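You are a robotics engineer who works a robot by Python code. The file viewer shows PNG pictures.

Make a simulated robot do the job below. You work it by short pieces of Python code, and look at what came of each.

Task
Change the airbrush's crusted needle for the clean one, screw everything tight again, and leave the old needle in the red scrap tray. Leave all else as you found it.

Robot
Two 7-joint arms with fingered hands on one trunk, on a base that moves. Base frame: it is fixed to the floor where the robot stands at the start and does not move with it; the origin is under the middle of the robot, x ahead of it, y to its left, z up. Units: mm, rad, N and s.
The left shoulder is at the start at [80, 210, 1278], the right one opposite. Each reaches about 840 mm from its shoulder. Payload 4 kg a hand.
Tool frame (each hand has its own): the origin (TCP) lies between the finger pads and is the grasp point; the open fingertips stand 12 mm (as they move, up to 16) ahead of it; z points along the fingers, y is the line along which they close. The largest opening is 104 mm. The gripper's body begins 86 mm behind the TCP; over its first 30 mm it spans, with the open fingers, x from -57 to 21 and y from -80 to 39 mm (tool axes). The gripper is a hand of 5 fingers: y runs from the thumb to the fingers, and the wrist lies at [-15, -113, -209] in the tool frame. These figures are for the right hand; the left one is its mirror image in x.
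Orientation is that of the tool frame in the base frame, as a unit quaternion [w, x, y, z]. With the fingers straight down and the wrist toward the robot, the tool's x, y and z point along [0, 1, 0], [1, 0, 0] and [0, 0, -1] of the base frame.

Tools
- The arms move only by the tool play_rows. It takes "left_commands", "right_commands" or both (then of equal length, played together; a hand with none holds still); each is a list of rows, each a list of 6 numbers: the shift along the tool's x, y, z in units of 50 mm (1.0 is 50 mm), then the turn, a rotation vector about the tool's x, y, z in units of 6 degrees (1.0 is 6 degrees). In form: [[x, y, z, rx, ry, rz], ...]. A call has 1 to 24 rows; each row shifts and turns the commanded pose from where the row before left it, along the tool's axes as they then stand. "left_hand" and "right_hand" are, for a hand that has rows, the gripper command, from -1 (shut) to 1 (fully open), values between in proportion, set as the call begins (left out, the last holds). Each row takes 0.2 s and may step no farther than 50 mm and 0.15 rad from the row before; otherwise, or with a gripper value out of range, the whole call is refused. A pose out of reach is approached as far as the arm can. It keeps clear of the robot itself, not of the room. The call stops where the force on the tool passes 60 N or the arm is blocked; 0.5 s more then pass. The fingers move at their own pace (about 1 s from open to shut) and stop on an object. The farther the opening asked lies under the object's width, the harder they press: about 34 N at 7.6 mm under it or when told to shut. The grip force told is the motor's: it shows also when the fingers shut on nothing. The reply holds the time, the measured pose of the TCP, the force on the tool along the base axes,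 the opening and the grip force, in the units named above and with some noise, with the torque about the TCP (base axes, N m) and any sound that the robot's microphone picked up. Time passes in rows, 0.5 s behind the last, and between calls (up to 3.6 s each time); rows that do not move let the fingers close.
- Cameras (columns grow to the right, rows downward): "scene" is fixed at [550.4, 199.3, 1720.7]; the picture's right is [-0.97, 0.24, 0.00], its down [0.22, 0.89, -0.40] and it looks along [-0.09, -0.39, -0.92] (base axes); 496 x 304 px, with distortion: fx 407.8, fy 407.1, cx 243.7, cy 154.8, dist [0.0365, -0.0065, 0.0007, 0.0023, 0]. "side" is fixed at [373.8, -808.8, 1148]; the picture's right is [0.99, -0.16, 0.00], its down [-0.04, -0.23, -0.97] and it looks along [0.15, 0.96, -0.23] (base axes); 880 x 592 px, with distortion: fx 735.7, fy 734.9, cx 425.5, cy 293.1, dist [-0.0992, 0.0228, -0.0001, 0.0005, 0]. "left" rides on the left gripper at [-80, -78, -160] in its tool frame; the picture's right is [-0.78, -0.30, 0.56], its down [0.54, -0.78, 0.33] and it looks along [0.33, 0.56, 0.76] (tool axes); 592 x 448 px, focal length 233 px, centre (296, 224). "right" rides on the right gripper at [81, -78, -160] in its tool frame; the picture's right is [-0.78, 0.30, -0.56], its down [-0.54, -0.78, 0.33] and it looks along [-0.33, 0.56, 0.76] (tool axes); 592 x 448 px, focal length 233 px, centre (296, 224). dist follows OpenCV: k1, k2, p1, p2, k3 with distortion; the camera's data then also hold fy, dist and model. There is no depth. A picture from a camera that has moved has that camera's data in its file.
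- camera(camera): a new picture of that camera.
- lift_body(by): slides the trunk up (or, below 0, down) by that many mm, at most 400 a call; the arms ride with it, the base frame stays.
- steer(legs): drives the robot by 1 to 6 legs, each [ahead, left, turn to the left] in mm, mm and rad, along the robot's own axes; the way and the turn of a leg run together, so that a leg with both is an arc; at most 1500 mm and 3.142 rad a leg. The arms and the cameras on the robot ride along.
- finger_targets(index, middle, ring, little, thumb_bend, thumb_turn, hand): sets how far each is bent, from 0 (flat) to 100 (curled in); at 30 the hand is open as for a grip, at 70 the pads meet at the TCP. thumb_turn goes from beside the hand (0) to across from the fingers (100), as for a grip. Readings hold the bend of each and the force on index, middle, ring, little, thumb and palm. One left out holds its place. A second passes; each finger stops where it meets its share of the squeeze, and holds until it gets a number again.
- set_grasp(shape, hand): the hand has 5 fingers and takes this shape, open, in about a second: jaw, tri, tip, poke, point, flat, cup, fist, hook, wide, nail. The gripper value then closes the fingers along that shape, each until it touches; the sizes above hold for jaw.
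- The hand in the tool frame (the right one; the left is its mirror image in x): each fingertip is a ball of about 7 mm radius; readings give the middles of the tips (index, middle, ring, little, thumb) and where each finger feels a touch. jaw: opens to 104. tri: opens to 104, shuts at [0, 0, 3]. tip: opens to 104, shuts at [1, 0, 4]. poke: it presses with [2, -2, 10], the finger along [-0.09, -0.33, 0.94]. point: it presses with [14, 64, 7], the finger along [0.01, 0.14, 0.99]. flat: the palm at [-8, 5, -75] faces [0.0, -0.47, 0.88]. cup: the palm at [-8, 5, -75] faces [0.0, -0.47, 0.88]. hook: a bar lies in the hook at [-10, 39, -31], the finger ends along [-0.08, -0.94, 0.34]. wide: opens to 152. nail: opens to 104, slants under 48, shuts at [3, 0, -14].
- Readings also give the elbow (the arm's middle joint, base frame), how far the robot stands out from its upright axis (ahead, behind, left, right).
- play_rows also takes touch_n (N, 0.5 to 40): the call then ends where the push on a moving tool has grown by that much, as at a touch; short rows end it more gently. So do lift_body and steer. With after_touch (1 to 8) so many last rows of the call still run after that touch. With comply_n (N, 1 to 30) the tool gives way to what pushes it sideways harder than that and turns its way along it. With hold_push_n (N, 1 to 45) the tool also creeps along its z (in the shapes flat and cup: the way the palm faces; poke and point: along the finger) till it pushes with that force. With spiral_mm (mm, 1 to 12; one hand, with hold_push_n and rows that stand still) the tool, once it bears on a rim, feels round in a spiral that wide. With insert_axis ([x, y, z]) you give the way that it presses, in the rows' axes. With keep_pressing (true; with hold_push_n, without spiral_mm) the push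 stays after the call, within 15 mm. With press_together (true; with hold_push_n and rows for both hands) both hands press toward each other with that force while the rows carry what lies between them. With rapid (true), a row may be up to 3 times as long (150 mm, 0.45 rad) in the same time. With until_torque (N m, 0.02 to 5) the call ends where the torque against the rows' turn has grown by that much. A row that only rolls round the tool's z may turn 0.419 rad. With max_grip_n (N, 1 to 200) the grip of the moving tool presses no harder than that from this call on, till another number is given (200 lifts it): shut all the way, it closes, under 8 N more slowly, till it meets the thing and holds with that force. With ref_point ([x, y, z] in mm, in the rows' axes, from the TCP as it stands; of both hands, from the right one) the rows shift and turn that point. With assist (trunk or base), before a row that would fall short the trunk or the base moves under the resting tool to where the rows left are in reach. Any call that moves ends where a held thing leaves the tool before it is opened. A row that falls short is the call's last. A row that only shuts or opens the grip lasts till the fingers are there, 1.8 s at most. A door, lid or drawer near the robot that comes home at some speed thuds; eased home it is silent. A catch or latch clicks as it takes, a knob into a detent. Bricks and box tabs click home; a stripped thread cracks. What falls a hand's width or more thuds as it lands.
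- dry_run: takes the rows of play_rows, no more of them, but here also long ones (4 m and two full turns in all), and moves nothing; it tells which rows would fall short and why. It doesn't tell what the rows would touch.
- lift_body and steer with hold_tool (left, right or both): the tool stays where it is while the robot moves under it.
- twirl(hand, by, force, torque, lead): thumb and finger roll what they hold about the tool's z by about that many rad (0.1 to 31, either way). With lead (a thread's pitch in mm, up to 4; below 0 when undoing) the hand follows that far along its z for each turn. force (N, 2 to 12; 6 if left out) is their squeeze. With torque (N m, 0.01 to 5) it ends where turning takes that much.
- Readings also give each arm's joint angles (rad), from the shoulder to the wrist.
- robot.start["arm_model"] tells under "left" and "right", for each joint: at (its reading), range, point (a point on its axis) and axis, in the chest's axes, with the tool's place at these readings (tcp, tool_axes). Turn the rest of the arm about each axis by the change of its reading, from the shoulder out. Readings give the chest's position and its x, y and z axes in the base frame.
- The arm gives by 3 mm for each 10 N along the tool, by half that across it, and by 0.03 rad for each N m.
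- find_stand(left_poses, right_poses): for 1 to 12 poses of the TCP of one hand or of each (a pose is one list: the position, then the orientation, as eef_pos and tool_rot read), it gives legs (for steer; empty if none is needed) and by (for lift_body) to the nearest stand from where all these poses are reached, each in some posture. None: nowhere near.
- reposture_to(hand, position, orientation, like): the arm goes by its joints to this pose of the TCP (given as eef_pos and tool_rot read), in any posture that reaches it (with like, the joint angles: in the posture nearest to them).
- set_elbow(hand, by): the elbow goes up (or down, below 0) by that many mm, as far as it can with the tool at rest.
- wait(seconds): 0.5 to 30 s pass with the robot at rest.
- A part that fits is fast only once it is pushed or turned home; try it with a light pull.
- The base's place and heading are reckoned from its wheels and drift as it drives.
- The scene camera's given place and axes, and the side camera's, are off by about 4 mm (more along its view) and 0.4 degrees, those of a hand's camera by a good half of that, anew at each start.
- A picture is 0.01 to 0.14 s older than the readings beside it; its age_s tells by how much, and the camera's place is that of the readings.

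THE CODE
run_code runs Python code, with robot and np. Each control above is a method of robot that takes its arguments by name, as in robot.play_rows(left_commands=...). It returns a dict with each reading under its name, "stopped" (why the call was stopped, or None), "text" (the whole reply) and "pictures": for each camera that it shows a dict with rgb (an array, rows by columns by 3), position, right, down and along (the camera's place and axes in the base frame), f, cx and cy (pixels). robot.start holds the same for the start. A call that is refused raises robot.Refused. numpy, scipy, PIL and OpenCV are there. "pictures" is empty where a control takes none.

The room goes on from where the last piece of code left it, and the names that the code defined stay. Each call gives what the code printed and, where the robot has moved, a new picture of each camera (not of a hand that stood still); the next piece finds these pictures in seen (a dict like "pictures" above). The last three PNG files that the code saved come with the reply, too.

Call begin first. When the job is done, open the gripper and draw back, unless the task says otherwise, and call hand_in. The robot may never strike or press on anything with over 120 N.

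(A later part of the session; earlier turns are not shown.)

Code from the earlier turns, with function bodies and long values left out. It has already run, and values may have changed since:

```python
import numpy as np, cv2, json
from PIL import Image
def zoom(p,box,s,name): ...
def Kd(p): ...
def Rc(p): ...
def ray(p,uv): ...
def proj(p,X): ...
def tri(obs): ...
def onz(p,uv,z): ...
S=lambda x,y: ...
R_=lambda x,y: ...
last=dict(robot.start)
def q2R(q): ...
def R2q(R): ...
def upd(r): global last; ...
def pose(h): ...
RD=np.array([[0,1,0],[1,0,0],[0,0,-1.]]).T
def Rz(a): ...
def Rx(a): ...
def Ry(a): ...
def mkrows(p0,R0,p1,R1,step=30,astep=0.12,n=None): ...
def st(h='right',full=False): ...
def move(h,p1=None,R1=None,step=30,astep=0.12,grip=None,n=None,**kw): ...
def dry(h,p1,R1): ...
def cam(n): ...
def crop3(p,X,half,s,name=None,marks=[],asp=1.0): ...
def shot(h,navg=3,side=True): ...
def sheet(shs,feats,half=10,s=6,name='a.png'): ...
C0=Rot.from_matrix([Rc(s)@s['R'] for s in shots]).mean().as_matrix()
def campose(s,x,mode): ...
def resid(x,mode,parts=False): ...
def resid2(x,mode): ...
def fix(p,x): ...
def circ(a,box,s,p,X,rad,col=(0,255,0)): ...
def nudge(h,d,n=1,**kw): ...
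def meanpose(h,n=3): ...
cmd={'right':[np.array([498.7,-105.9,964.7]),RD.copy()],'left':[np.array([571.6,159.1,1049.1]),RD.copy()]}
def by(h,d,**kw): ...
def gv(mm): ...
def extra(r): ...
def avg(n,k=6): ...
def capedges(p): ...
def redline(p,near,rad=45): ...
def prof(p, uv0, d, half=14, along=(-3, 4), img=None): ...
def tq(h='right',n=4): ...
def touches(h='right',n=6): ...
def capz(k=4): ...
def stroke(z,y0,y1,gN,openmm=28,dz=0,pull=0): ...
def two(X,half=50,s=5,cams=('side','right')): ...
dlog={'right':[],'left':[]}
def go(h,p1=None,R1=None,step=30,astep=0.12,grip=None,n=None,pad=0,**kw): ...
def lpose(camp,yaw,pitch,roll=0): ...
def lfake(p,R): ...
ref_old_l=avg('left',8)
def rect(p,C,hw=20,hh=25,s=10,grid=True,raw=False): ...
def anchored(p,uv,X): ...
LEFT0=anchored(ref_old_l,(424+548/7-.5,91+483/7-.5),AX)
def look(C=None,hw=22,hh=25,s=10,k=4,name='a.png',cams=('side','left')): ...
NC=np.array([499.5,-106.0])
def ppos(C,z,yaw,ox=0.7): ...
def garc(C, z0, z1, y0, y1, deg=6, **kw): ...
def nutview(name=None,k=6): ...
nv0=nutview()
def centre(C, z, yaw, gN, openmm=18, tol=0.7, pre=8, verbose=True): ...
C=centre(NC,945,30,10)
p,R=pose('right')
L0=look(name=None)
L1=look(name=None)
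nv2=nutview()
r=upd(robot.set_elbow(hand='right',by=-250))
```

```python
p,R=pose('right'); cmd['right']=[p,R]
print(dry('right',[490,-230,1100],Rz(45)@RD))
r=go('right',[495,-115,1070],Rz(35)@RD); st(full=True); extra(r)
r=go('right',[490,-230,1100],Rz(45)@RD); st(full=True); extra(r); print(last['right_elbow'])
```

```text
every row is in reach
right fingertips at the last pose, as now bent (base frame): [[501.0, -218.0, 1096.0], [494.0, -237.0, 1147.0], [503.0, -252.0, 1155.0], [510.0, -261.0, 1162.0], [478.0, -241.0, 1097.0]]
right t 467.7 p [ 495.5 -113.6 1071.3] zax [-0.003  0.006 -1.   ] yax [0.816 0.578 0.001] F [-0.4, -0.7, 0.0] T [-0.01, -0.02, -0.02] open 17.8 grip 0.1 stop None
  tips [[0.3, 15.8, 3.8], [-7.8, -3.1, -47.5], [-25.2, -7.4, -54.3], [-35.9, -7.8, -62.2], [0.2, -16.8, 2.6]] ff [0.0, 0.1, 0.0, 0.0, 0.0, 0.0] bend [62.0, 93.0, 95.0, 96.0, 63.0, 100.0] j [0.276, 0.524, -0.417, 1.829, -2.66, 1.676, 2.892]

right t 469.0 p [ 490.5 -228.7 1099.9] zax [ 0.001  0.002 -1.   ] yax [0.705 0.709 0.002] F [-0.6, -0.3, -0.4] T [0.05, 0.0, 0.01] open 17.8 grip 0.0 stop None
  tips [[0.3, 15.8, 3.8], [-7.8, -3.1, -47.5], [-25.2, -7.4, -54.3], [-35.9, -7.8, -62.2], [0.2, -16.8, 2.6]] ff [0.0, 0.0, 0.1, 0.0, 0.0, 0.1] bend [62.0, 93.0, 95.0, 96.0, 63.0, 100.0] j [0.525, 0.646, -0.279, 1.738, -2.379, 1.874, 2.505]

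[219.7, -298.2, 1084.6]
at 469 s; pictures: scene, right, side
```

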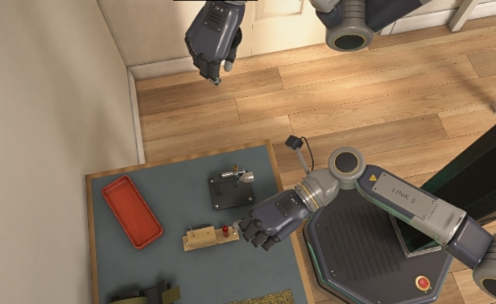

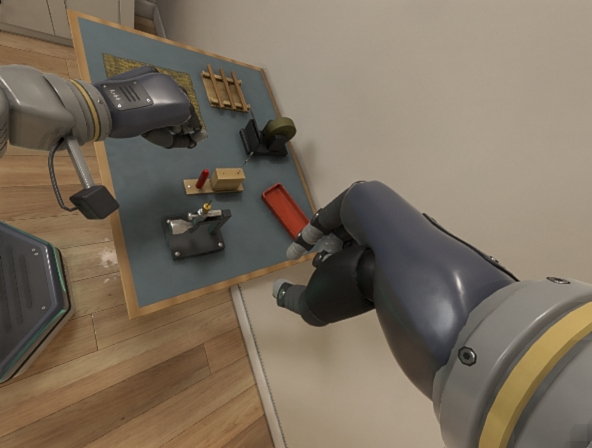

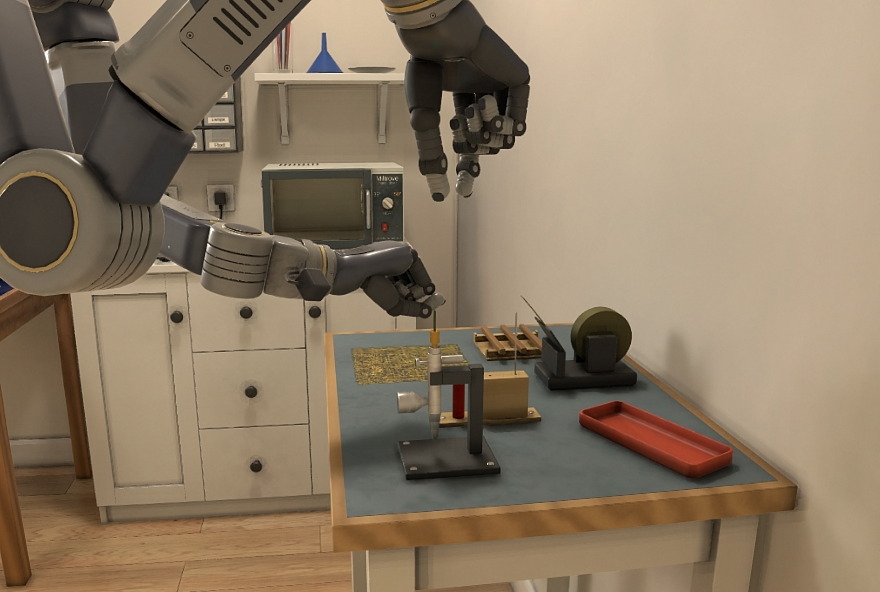

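```python
try:
    r=upd(robot.reposture_to(hand='right',position=[490,-230,1100],orientation=R2q(Rz(45)@RD),like=[0.4,0.62,-0.1,1.74,0.7,-1.87,-0.64])); st(full=True); extra(r); print(last['right_elbow'])
    cmd['right']=[np.array([490,-230,1100.]),Rz(45)@RD]; dlog['right']=[]
except robot.Refused as e: print('refused',e)
```

```text
right t 478.5 p [ 489.8 -230.  1100.7] zax [-0.     0.004 -1.   ] yax [0.707 0.707 0.003] F [0.3, -0.5, 0.1] T [0.02, 0.0, 0.01] open 17.8 grip 0.0 stop None
  tips [[0.3, 15.8, 3.8], [-7.8, -3.1, -47.5], [-25.2, -7.4, -54.3], [-35.9, -7.8, -62.2], [0.2, -16.8, 2.6]] ff [0.0, 0.1, 0.0, 0.0, 0.0, 0.1] bend [62.0, 93.0, 95.0, 96.0, 63.0, 100.0] j [0.442, 0.635, -0.164, 1.74, 0.707, -1.915, -0.675]

[227.7, -283.0, 1082.1]
at 479 s; pictures: scene, side
```

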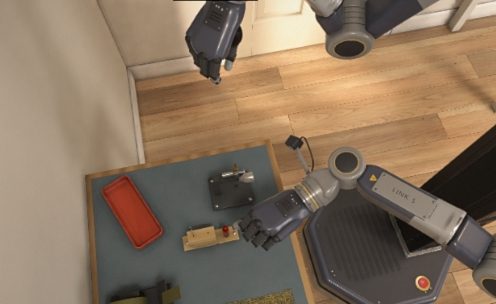

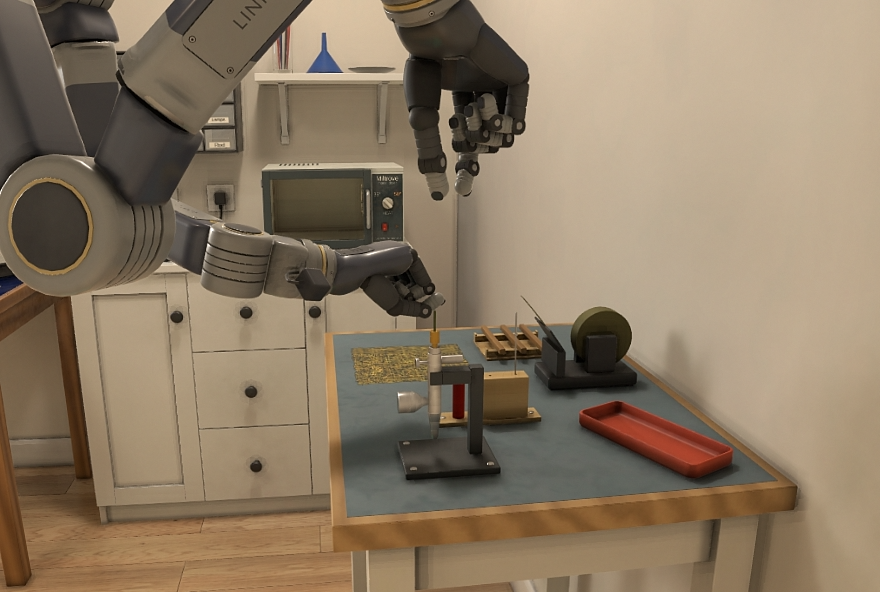

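```python
go('right',[498.5,-106.5,1040],Rz(20)@RD,step=20); go('right',[498.5,-106.5,990],RD,step=15)
for yaw in (0,20,40,60,80,60,40,20,0):
    r=go('right',None,Rz(yaw)@RD); p,R=pose('right'); print(yaw,(p-cmd['right'][0]).round(1),R[:2,2].round(3),last['right_joint angles'],last['right_elbow'],last['chest position'])
```

```text
0 [ 0.  -0.6  0.6] [0. 0.] [0.023, 0.284, -0.365, 1.792, -0.117, -1.449, 0.339] [144.9, -218.5, 1042.7] [2.9, 0.4, 1337.4]
20 [ 0.4 -0.6  0. ] [-0.001  0.006] [0.126, 0.291, -0.335, 1.777, 0.175, -1.407, -0.094] [146.0, -224.3, 1041.5] [3.1, 0.4, 1337.4]
40 [ 1.  -0.1 -0.5] [-0.001  0.003] [0.201, 0.354, -0.318, 1.7, 0.442, -1.468, -0.489] [159.8, -233.7, 1048.9] [3.2, 0.3, 1337.4]
60 [1.3 0.  0. ] [-0.003 -0.003] [0.244, 0.459, -0.321, 1.564, 0.661, -1.581, -0.829] [190.7, -240.0, 1058.2] [3.3, 0.3, 1337.4]
80 [-0.3 -1.1 -0.7] [-0.002 -0.004] [0.257, 0.574, -0.342, 1.401, 0.817, -1.707, -1.129] [218.8, -254.5, 1072.8] [3.4, 0.3, 1337.4]
60 [ 0.  -0.9 -1. ] [-0.001 -0.002] [0.243, 0.452, -0.316, 1.569, 0.656, -1.578, -0.826] [190.9, -240.9, 1060.4] [3.0, 0.4, 1337.4]
40 [ 0.5 -1.8 -0.4] [0.004 0.003] [0.195, 0.349, -0.311, 1.703, 0.436, -1.461, -0.485] [159.7, -233.9, 1046.6] [2.8, 0.5, 1337.4]
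20 [-0.1 -0.7  1.6] [-0.001  0.006] [0.113, 0.29, -0.321, 1.78, 0.169, -1.408, -0.091] [145.0, -223.8, 1042.1] [3.0, 0.4, 1337.4]
0 [-0.8 -1.5 -0.1] [0.    0.003] [0.009, 0.279, -0.344, 1.794, -0.119, -1.447, 0.333] [143.0, -217.1, 1039.7] [2.9, 0.7, 1337.4]
at 490 s; pictures: scene, right, side
```

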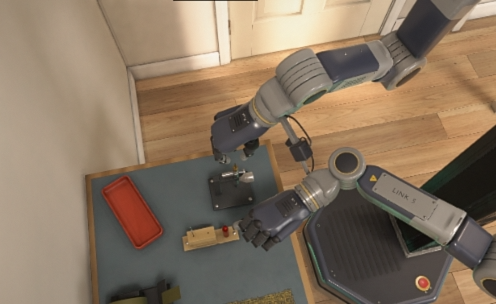

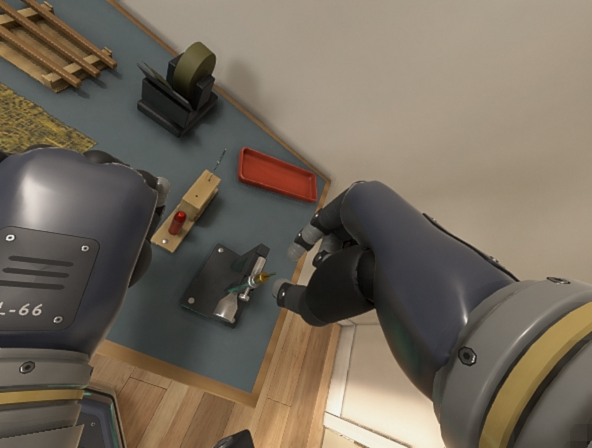

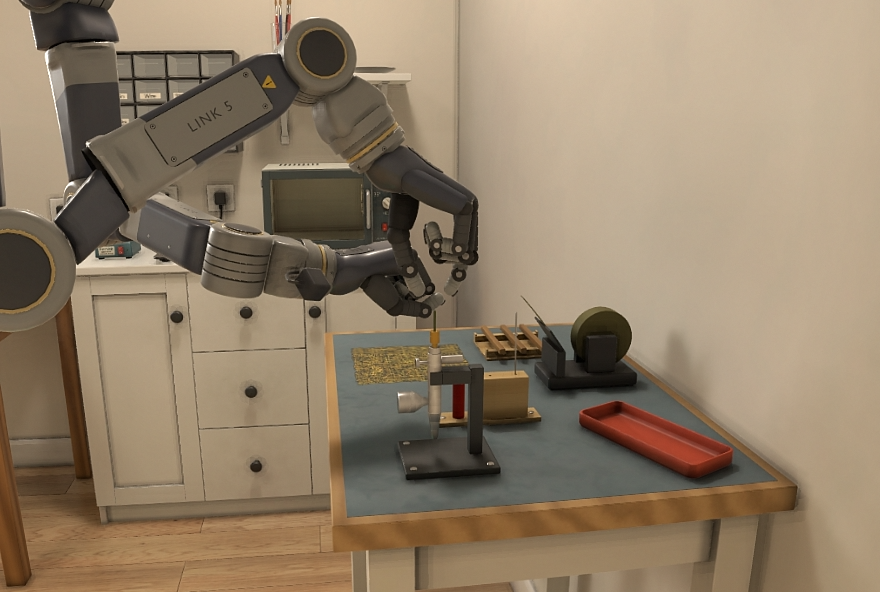

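```python
NC=np.array([498.4,-105.9]); ZN=942.5
r=go('right',*ppos(NC,ZN,0),step=5,touch_n=3); st()
L=look(name='a.png')
scan=[]
for dy in (-1.5,-0.75,0,0.75,1.5):
    go('right',grip=gv(18),n=3); go('right',*ppos(NC+[0,dy],ZN,0),n=1)
    v=avg('right',3)
    r=go('right',grip=-1,n=10,max_grip_n=7); t=touches(n=3); print(dy,t,last['right_finger forces'][0],last['right_finger forces'][4])
    scan.append(v)
go('right',grip=gv(18),n=3)
Image.fromarray(np.hstack([np.array(Image.fromarray(v['rgb']).crop((270,240,310,300)).resize((240,360),Image.BICUBIC)) for v in scan])).save('b.png')
```

```text
right t 492.8 p [ 498.1 -107.   942. ] zax [-0.003 -0.    -1.   ] yax [ 1.     0.001 -0.003] F [0.6, 0.5, -0.4] T [0.01, 0.0, -0.03] open 17.8 grip 0.1 stop None
-1.5 ([[3.0, 5.3, 4.7], [2.3, -4.9, 3.2]], 'Ttool', array([-0.013, -0.013,  0.013]), 'Ftool', array([-2. ,  2. , -0.2]), 'open', 3.3, 6.7) 7.3 5.3
-0.75 ([[2.1, 4.9, 4.5], [2.4, -4.8, 2.3]], 'Ttool', array([-0.043, -0.017,  0.01 ]), 'Ftool', array([-1.7,  2.2, -0.1]), 'open', 6.7, 6.7) 7.6 5.3
0 ([[-1.0, 5.1, 5.1], [0.0, -5.1, 2.9]], 'Ttool', array([-0.02 , -0.02 , -0.007]), 'Ftool', array([0.5, 1. , 0.1]), 'open', 4.4, 3.6) 3.6 2.5
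0.75 ([[-0.1, 5.0, 4.0], [-1.3, -3.5, 3.3]], 'Ttool', array([0.017, 0.02 , 0.003]), 'Ftool', array([ 0.4, -0.2, -0.1]), 'open', 7.1, 2.8) 2.5 2.6
1.5 ([[-0.3, 4.0, 4.2], [-1.0, -5.2, 2.0]], 'Ttool', array([-0.033,  0.01 ,  0.01 ]), 'Ftool', array([ 2.1,  2.5, -0.1]), 'open', 4.6, 7.1) 7.6 5.3
at 526 s; pictures: scene, right, side, a.png, b.png
```

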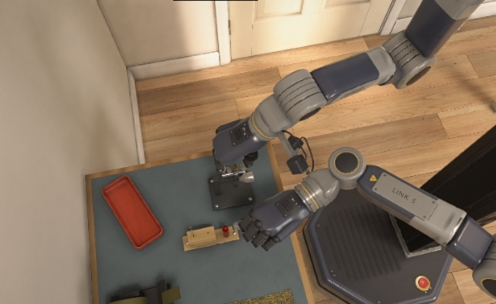

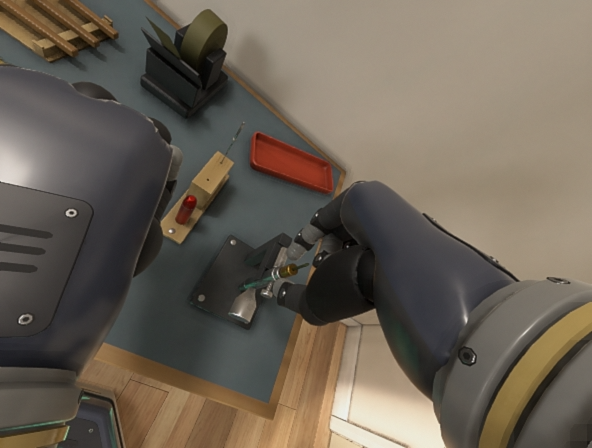

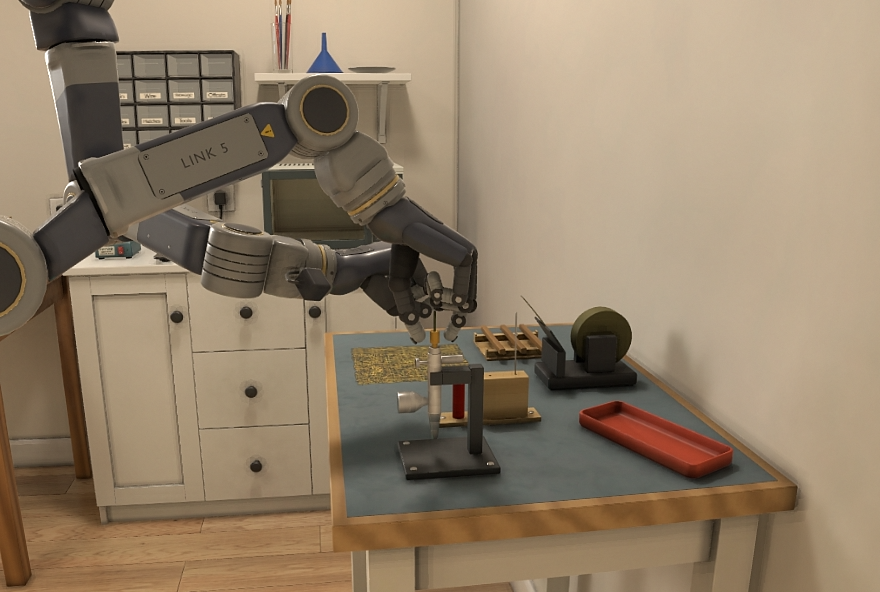

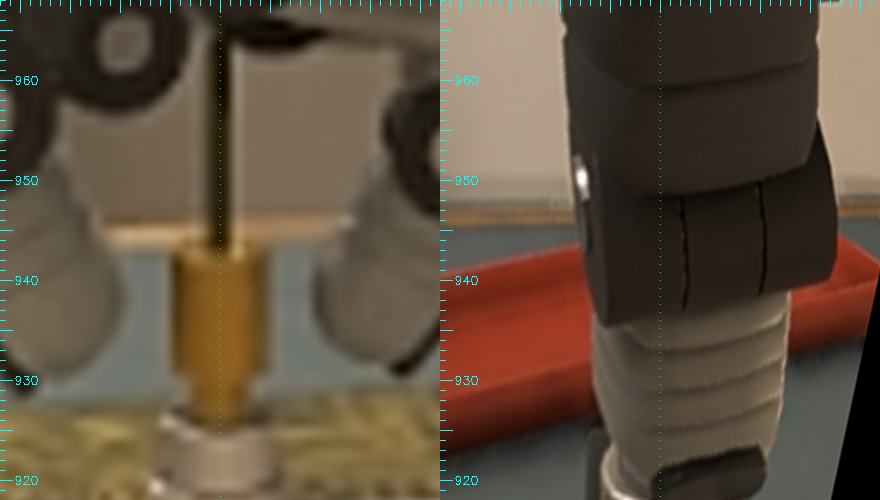

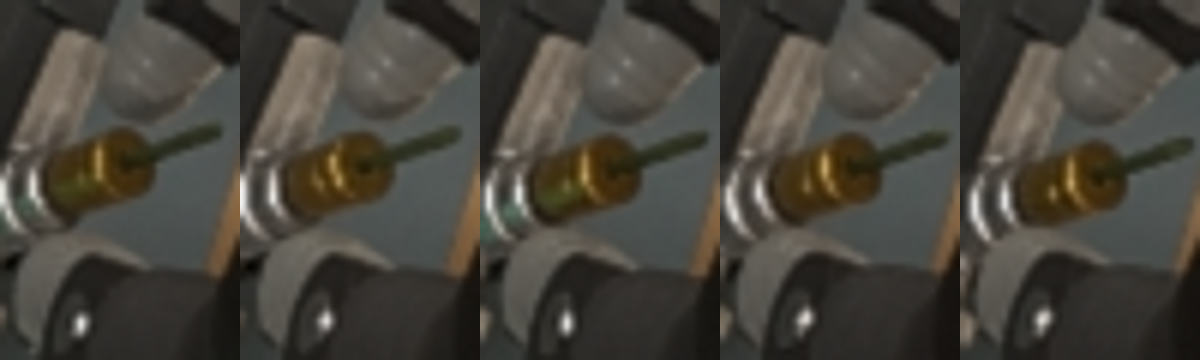

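```python
NC=np.array([498.9,-106.0])
go('right',*ppos(NC,ZN,-8)); go('right',*ppos(NC,ZN,0))
r=go('right',grip=-1,n=12,max_grip_n=7); print(touches(n=6))
y0=0
for yaw in (20,45,75):
    r=garc(NC,ZN,ZN,y0,yaw,deg=4); y0=yaw; t=touches(n=6); print(yaw,t,last['right_finger forces'])
    if r['stopped'] or abs(t[4][0])>3.5: break
L=look(name='a.png')
```

```text
([[-0.1, 4.9, 4.1], [-0.1, -5.1, 2.9]], 'Ttool', array([-0.005,  0.01 , -0.018]), 'Ftool', array([0.4, 0.1, 0. ]), 'open', 5.7, 3.0)
20 ([[1.2, 3.9, 4.0], [0.8, -5.1, 3.1]], 'Ttool', array([-0.006, -0.013,  0.008]), 'Ftool', array([-0.1,  0.2,  0. ]), 'open', 5.8, 7.2) [5.6, 0.0, 0.1, 0.0, 5.9, 0.0]
45 ([[-1.2, 4.1, 3.9], [-1.3, -5.2, 3.1]], 'Ttool', array([-0.012,  0.009,  0.003]), 'Ftool', array([ 3.2, -0.2,  0. ]), 'open', 6.0, 7.2) [5.9, 0.1, 0.1, 0.0, 7.2, 0.0]
75 ([[1.9, 5.0, 3.8], [0.2, -5.1, 2.9]], 'Ttool', array([-0.02 , -0.015,  0.03 ]), 'Ftool', array([-1.6,  0.5, -0.6]), 'open', 5.5, 6.3) [4.2, 0.0, 0.0, 0.0, 3.0, 0.1]
at 548 s; pictures: scene, right, side, a.png
```

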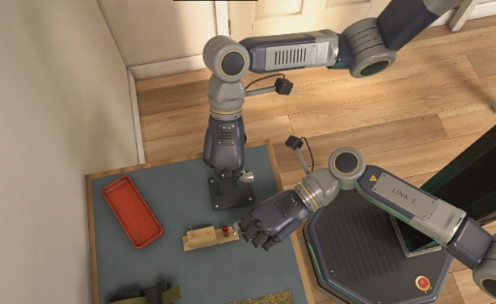

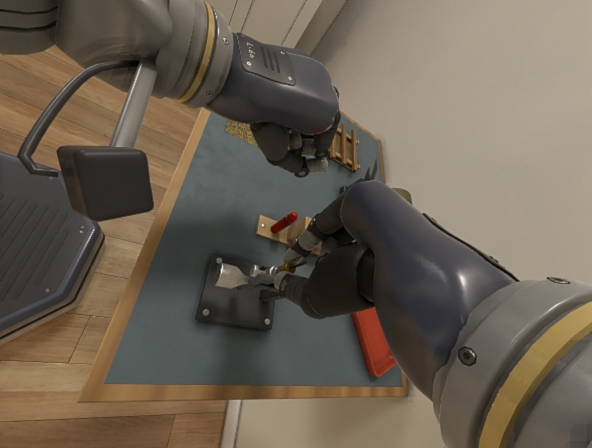

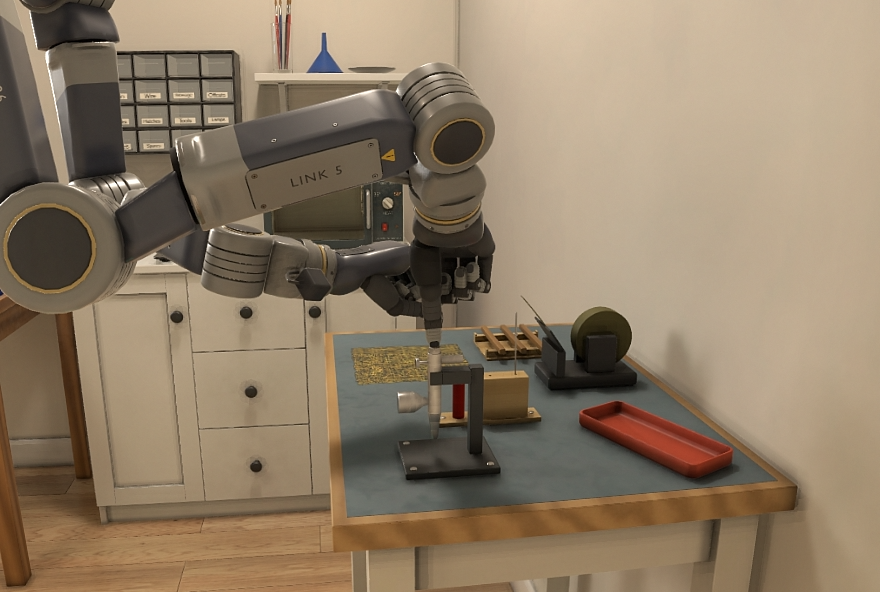

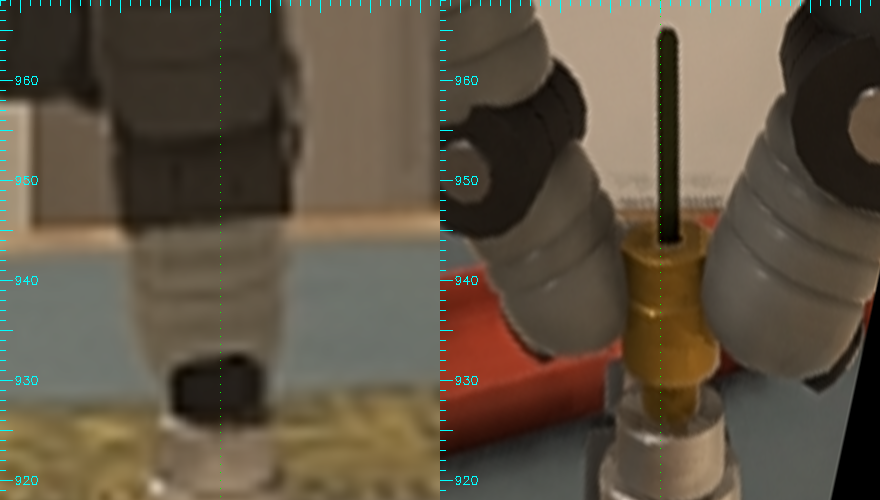

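```python
from scipy.ndimage import gaussian_filter, shift as ndshift
def lraw(p,s=20):
    q=dict(LEFT0); q['f32']=p['f32']; return rect(q,[498.9,-105.4,938],10,30,s,raw=True)[0]
REFL=lraw(ref_old_l)
def reg(a,b,z0,z1,w=6,s=20,ch=None):
    # shift (mm right, mm up) of b against a over rows z0..z1
    r0,r1=int((968-z1)*s),int((968-z0)*s); c0,c1=int((10-w)*s),int((10+w)*s)
    def f(x):
        x=gaussian_filter(x,(3,3,0)); g=np.log(x+8); gy,gx=np.gradient(g,axis=(0,1)); return np.concatenate([gy,gx],2).astype(np.float32)
    A,B=f(a),f(b); m=45
    sc=sum(cv2.matchTemplate(B[max(r0-m,0):r1+m,c0-m:c1+m,k],A[r0:r1,c0:c1,k],cv2.TM_CCORR) for k in range(6))
    i,j=np.unravel_index(sc.argmax(),sc.shape); return np.array([(j-m)/s,-(i-(r0-max(r0-m,0)))/s])
def nuth(show=None):
    p=avg('left',8); b=lraw(p)
    body=reg(REFL,b,913,925,7); nb=reg(REFL,b,927.6,932,3.5); nm=reg(REFL,b,934,944,4); nt=reg(REFL,b,960,966,3)
    print('body',body,'nut bottom',(nb-body).round(2),'nut upper',(nm-body).round(2),'tail',(nt-body).round(2))
    if show: Image.fromarray(np.clip(np.hstack([REFL,ndshift(b,(body[1]*20,-body[0]*20,0),order=1)]),0,255).astype(np.uint8)).save(show)
    return p
go('right',grip=gv(24),n=4); go('right',*ppos(NC,ZN+1,85)); nuth()
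for k in range(2):
    go('right',grip=gv(18),n=2)
    go('right',*ppos(NC,ZN,-8)); go('right',*ppos(NC,ZN,0))
    r=go('right',grip=-1,n=14,max_grip_n=7); print(touches(n=4))
    r=garc(NC,ZN,ZN,0,80,deg=4); print(touches(n=10))
    go('right',grip=gv(24),n=4); go('right',*ppos(NC,ZN+1,85)); nuth('a.png')
```

```text
body [1.15 0.65] nut bottom [-0.05  0.05] nut upper [-0.1   0.15] tail [-0.3  -0.05]
([[1.2, 5.9, 3.5], [1.0, -4.0, 2.8]], 'Ttool', array([-0.025, -0.025, -0.018]), 'Ftool', array([-1.6,  1. , -0.1]), 'open', 5.4, 7.4)
([[0.1, 5.2, 4.0], [-1.2, -4.9, 3.0]], 'Ttool', array([-0.014,  0.008,  0.022]), 'Ftool', array([ 0.8,  1.2, -0.2]), 'open', 5.9, 3.0)
body [1.1 0.7] nut bottom [0.  0.1] nut upper [-0.1  0.2] tail [-0.25  0.  ]
([[2.2, 7.2, 4.3], [2.1, -3.1, 3.1]], 'Ttool', array([ 0.005, -0.002,  0.008]), 'Ftool', array([-2.5, -0.7, -0. ]), 'open', 6.7, 6.9)
([[-1.6, 6.1, 3.7], [-1.0, -2.1, 3.0]], 'Ttool', array([-0.01 ,  0.017, -0.025]), 'Ftool', array([ 3.4,  0.1, -0. ]), 'open', 5.2, 6.5)
body [1.1 0.6] nut bottom [0.  0.2] nut upper [-0.1   0.25] tail [-0.25  0.1 ]
at 596 s; pictures: scene, right, side, a.png
```

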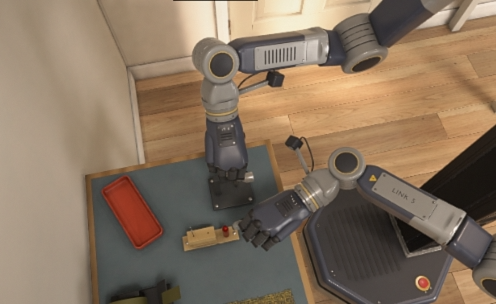

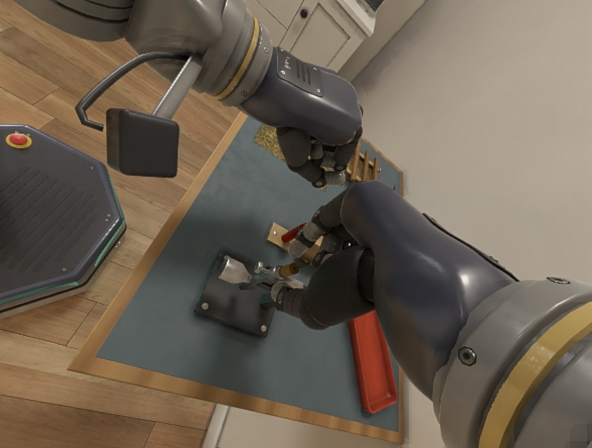

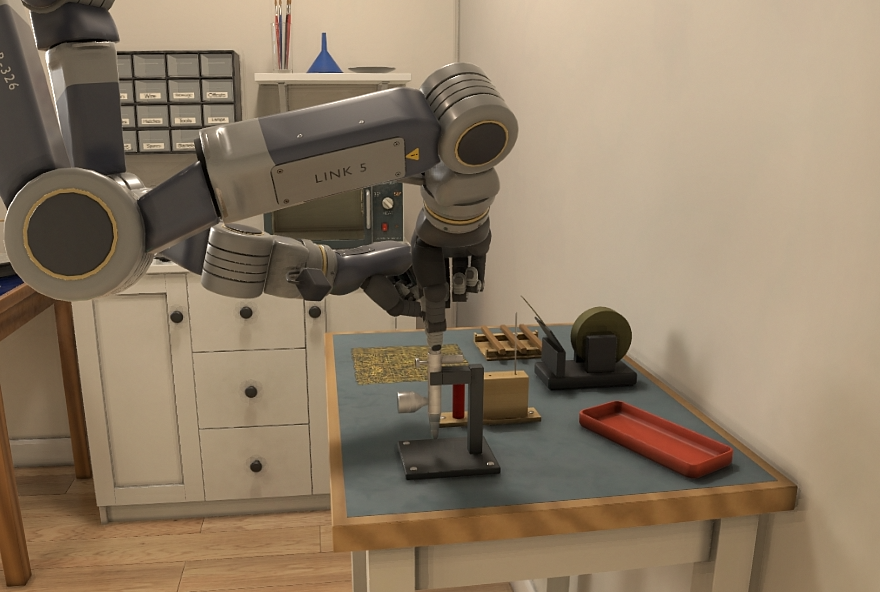

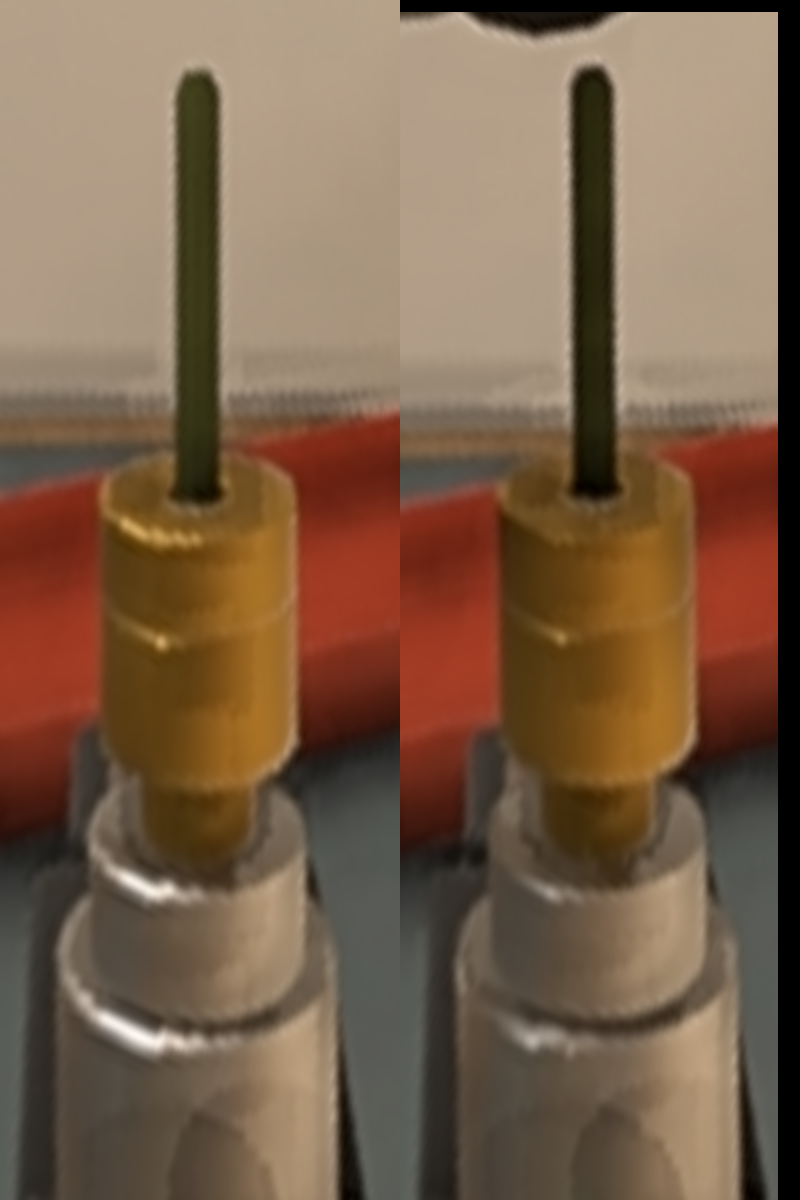

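```python
go('right',*ppos(NC,961,75),step=5,grip=gv(14),pad=3); st(full=True)
L0=look(name=None,C=[498.9,-105.4,955])
r=go('right',grip=-1,n=12,max_grip_n=4); print(touches(n=3)); st(full=True)
L1=look(name=None,C=[498.9,-105.4,955])
Image.fromarray(np.vstack([L0['im'],L1['im']])).save('a.png')
for i in range(3):
    r=by('right',[0,0,1.2],n=1,pad=4); print(r.get('right_mean force'),last['right_opening'],last['right_grasp_force'],r.get('right_touch'))
    if r['stopped'] or r['right_mean force'][2]<-3: break
L1=look(name='b.png',C=[498.9,-105.4,955])
```

```text
right t 597.9 p [ 496.5 -109.6  959.4] zax [-0.003  0.004 -1.   ] yax [0.258 0.966 0.003] F [-0.8, 0.4, 0.1] T [-0.02, 0.0, -0.02] open 16.5 grip 0.0 stop None
  tips [[0.3, 13.7, 4.2], [-8.5, -2.9, -46.9], [-25.4, -6.8, -56.1], [-35.5, -8.1, -61.0], [-0.5, -15.2, 3.4]] ff [0.0, 0.0, 0.0, 0.0, 0.0, 0.0] bend [65.0, 93.0, 95.0, 96.0, 64.0, 100.0] j [0.265, 0.499, -0.34, 1.395, 0.773, -1.607, -1.121]
([[-0.7, 3.2, 3.8], [-1.3, 0.5, 3.1]], 'Ttool', array([ 0.004, -0.011, -0.013]), 'Ftool', array([0.5, 0.8, 0. ]), 'open', 0.0, 3.9)
right t 602.6 p [ 496.2 -109.1  959.6] zax [-0.003  0.004 -1.   ] yax [0.258 0.966 0.003] F [-1.0, 0.9, -0.6] T [-0.01, 0.0, 0.03] open 0.0 grip 3.9 stop None
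  tips [[2.7, 7.2, 3.5], [-7.2, -3.2, -54.5], [-25.6, -6.0, -62.0], [-36.4, -6.6, -68.2], [0.5, -6.4, 3.7]] ff [3.3, 0.0, 0.0, 0.1, 2.5, 0.0] bend [69.0, 98.0, 100.0, 100.0, 70.0, 100.0] j [0.265, 0.499, -0.34, 1.396, 0.773, -1.607, -1.121]
[-0.73, 0.99, -0.82] 0.0 3.0 [[-1.4, 2.8, 4.3], None, None, None, [-1.3, 0.0, 2.5]]
[-1.07, 0.74, -1.68] 0.0 3.4 [[-1.0, 1.8, 3.1], None, None, None, [-1.0, 0.3, 2.3]]
[-1.32, 1.01, -2.13] 0.0 4.3 [[-1.4, 2.4, 3.7], None, None, None, [-1.9, -0.3, 2.7]]
at 606 s; pictures: scene, right, side, a.png, b.png
```

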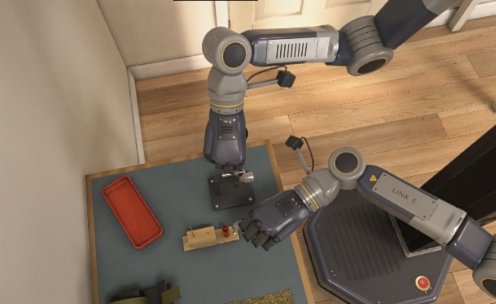

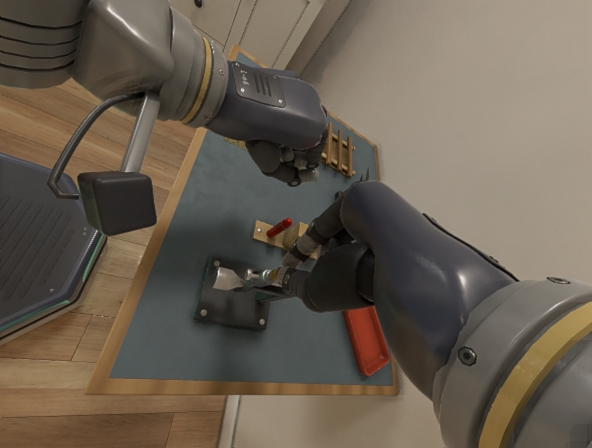

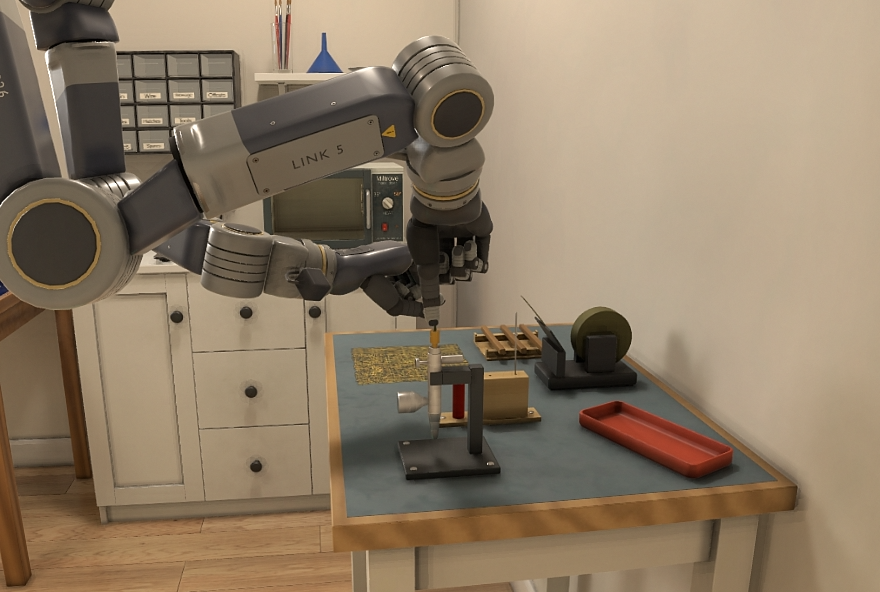

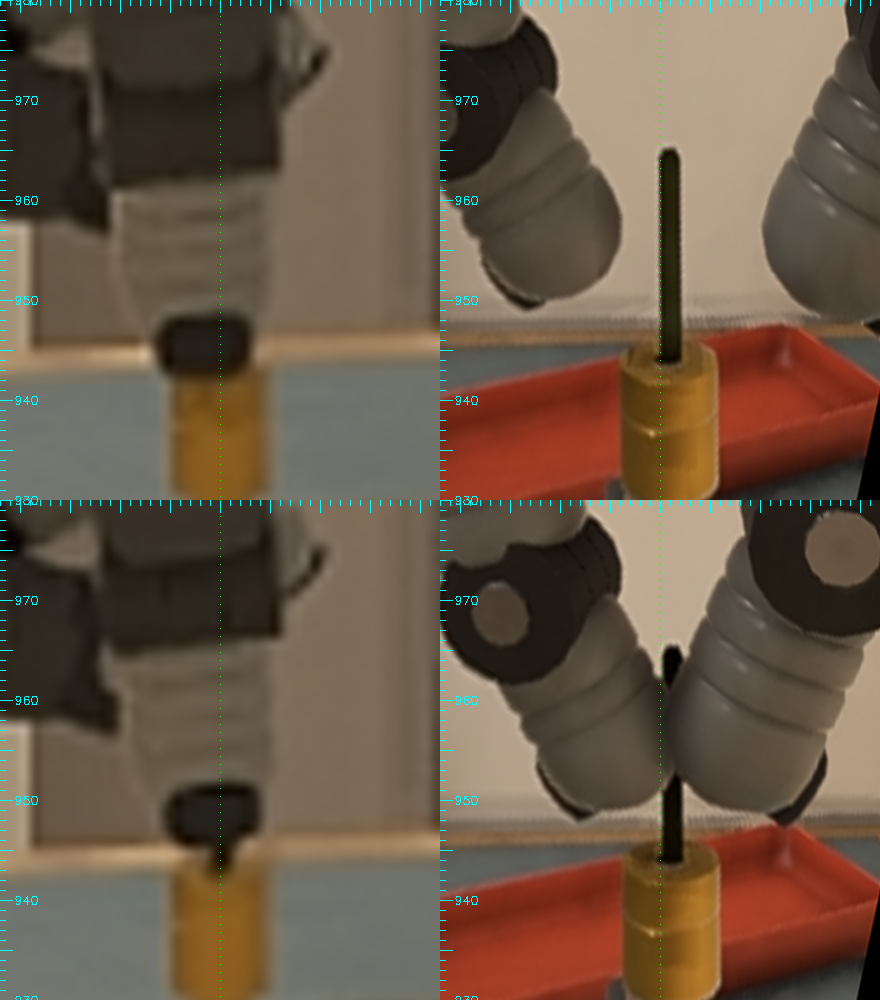

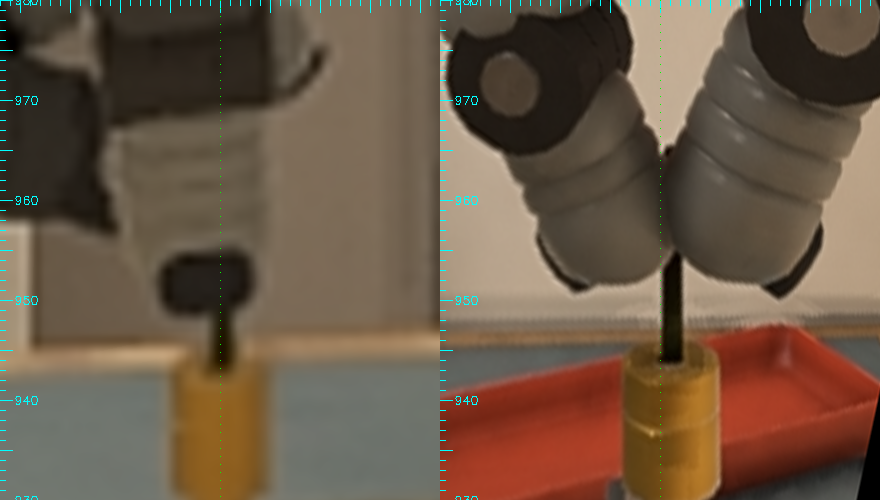

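```python
go('right',grip=gv(18),n=4)
print(np.round(dlog['right'],1).tolist())
print(cmd['right'][0],last['right_eef_pos'],last['robot x, y, heading'],last['chest position'],last['left_eef_pos'])
go('right',*ppos(NC,975,60)); print(dlog['right'][-1].round(1))
go('right',*ppos(NC,961,75)); print(dlog['right'][-1].round(1))
L1=look(name='b.png',C=[498.9,-105.4,955])
```

```text
[[0.0, -0.7, -1.9], [0.0, -0.3, 0.5], [0.0, -0.6, 0.6], [0.4, -0.6, 0.0], [1.0, -0.1, -0.5], [1.3, 0.0, 0.0], [-0.3, -1.1, -0.7], [0.0, -0.9, -1.0], [0.5, -1.8, -0.4], [-0.1, -0.7, 1.6], [-0.8, -1.5, -0.1], [-0.3, -0.4, -0.5], [-0.3, -0.4, -0.2], [0.0, 1.0, -1.0], [1.3, -2.3, -1.5], [-0.9, -0.4, -1.1], [-0.1, -0.7, -1.7], [-0.4, -2.0, -0.3], [0.6, -1.0, -0.3], [1.1, 0.4, -1.8], [-0.3, -0.1, -2.1], [-0.5, -0.3, -1.9], [-0.5, -1.0, -1.9], [-0.3, -0.5, -1.9], [-0.3, -0.6, -1.9], [0.2, 0.1, -0.3], [-0.1, 1.2, 1.2], [0.3, 0.4, -0.5], [0.2, -0.9, 0.9], [-0.8, -0.5, -0.5], [-0.7, -0.3, -0.4], [-0.8, -1.1, -0.2], [0.2, 0.1, -1.2], [0.2, -0.0, -1.3], [-0.5, -1.2, 0.5], [-0.5, -1.7, 0.5], [-0.6, -1.5, 0.3], [-0.6, -1.0, -0.5], [-1.9, -0.6, -1.3], [-2.0, -0.7, -1.0], [-1.6, -1.7, -0.9], [-1.8, -2.0, -0.4], [-2.3, -2.4, -0.8], [-1.9, -2.9, -1.5], [-2.5, -2.4, -1.4], [-3.1, -3.4, -1.6], [-3.4, -3.2, -1.4], [-2.7, -2.0, -1.1], [-2.8, -1.5, -0.7], [-1.1, -1.9, -1.1], [-0.8, -2.3, -0.6]]
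[ 499.57614808 -106.18117333  964.6       ] [498.8, -108.5, 964.0] [1.7, -0.9, 0.004] [4.0, -0.9, 1336.6] [514.7, 30.0, 920.2]
[-2.2 -1.4 -0.1]
[-4.  -1.8 -1.1]
at 610 s; pictures: scene, right, side, b.png
```

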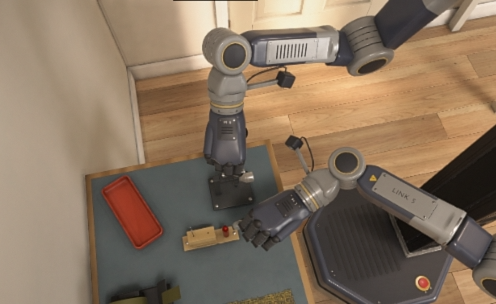

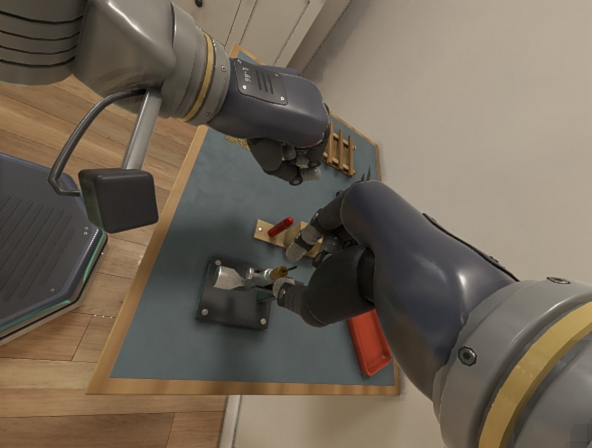

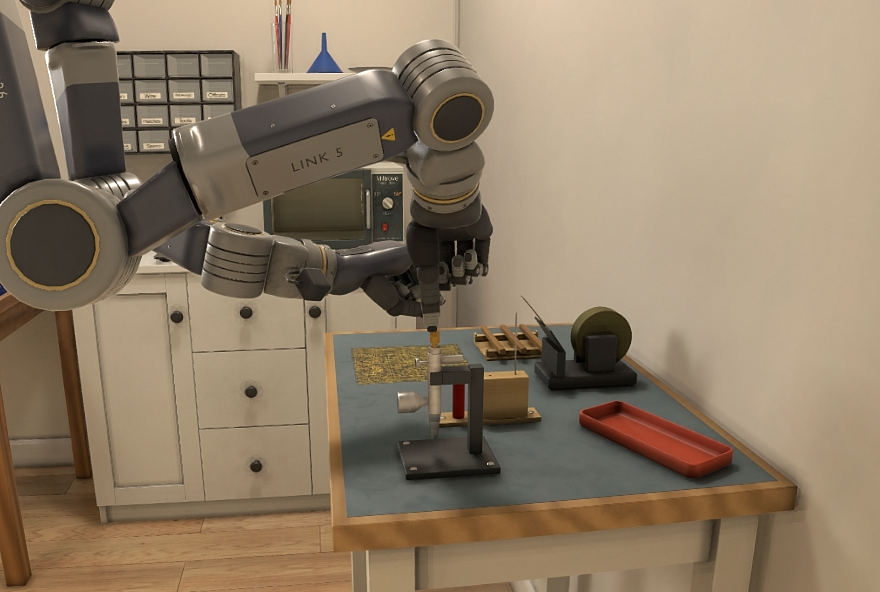

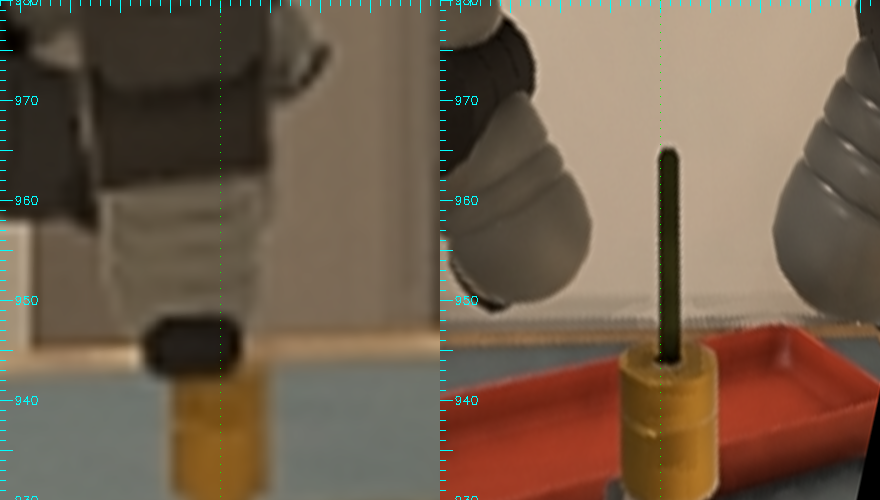

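```python
for i in range(8):
    by('right',[0,0,1.0*(-1)**i],n=1)
    a=cam('left'); b=cam('right'); p,R=pose('right')
    tc=b['position']-Rc(b).T@C0@np.array([80,-76.7,-160.2])
    print('L',last['left_eef_pos'],a['position'],'| R meas',(p-cmd['right'][0]).round(1),'cam',(tc-cmd['right'][0]).round(1),b['along'])
```

```text
L [514.7, 30.0, 920.2] [ 390.1 -100.2  991.3] | R meas [-3.6 -3.4 -1.2] cam [-2.  -2.5 -0.8] [ 0.4636  0.454  -0.7609]
L [514.7, 30.0, 920.2] [ 390.1 -100.2  991.3] | R meas [-2.  -2.  -1.5] cam [-1.  -2.3 -1.9] [ 0.4621  0.4539 -0.7618]
L [514.6, 29.9, 920.2] [ 390.1 -100.3  991.4] | R meas [-2.1 -2.  -2.5] cam [-1.2 -2.2 -2.9] [ 0.4621  0.454  -0.7618]
L [514.7, 30.0, 920.2] [ 390.1 -100.3  991.3] | R meas [-2.  -2.1 -1.3] cam [-1.  -2.4 -1.7] [ 0.4623  0.454  -0.7617]
L [514.7, 30.0, 920.2] [ 390.1 -100.3  991.3] | R meas [-1.9 -2.3 -2.1] cam [-0.9 -2.5 -2.5] [ 0.4623  0.454  -0.7617]
L [514.7, 30.0, 920.2] [ 390.1 -100.3  991.3] | R meas [-2.4 -1.5 -1.4] cam [-3.  -3.2 -2.6] [ 0.4631  0.4529 -0.7618]
L [514.7, 30.0, 920.2] [ 390.1 -100.2  991.3] | R meas [-2.2 -1.2 -2. ] cam [-2.9 -2.9 -3.1] [ 0.4629  0.4527 -0.762 ]
L [514.7, 30.0, 920.2] [ 390.1 -100.2  991.3] | R meas [-2.  -1.6 -1.4] cam [-2.6 -3.3 -2.6] [ 0.4632  0.4528 -0.7618]
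at 614 s; pictures: scene, side
```

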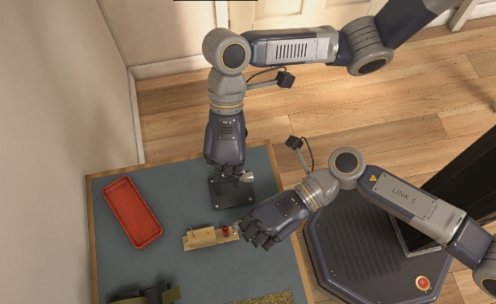

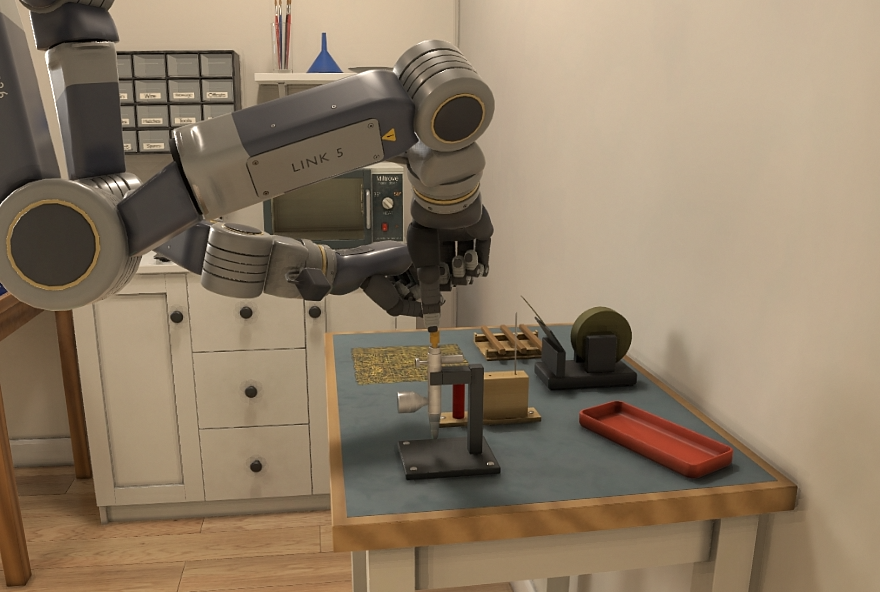

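```python
def resync(h='right',n=10):
    off=np.mean(dlog[h][-n:],0); cmd[h][0]=cmd[h][0]+off; dlog[h][:]=[d-off for d in dlog[h][-n:]]; print('resync',off.round(2))
resync()
go('right',*ppos(NC,1010,75),step=10)
r=upd(robot.set_grasp(shape='nail',hand='right'))
go('right',grip=gv(20),n=7); st(full=True)
go('right',*ppos(NC+[10,0],985,88),step=10)
ims=[]
for mm in (20,9,0):
    go('right',grip=gv(mm),n=7,max_grip_n=4); print(mm,last['right_opening'],last['right_fingertips'])
    ims.append(look([509,-105.4,990],hw=24,hh=22,s=8,name=None,cams=('left',))['im'])
Image.fromarray(np.hstack(ims)).save('a.png')
go('right',grip=gv(20),n=4);
```

```text
resync [-2.42 -1.94 -1.46]
right t 620.0 p [ 499.6 -105.9 1008.8] zax [-0.005  0.005 -1.   ] yax [0.26  0.966 0.003] F [0.5, 0.2, 0.5] T [0.06, 0.0, 0.01] open 20.2 grip 0.1 stop None
  tips [[3.2, 17.1, -13.9], [-7.7, -3.6, -48.2], [-25.3, -6.7, -56.1], [-37.3, -9.5, -61.8], [3.1, -17.8, -14.8]] ff [0.1, 0.1, 0.0, 0.1, 0.0, 0.1] bend [72.0, 93.0, 95.0, 97.0, 50.0, 100.0] j [0.248, 0.576, -0.323, 1.466, 0.799, -1.716, -1.018]
20 20.2 [[3.2, 17.1, -13.9], [-7.7, -3.6, -48.2], [-25.3, -6.7, -56.1], [-37.3, -9.5, -61.8], [3.1, -17.8, -14.8]]
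9 9.7 [[4.0, 12.3, -13.7], [-8.6, -3.2, -46.9], [-25.0, -6.7, -55.3], [-36.0, -7.8, -61.7], [3.3, -13.2, -13.9]]
0 0.2 [[3.3, 3.8, -13.0], [-8.4, -3.3, -56.0], [-25.2, -5.7, -62.3], [-36.1, -7.2, -68.3], [2.1, -7.4, -15.5]]
at 628 s; pictures: scene, right, side, a.png
```

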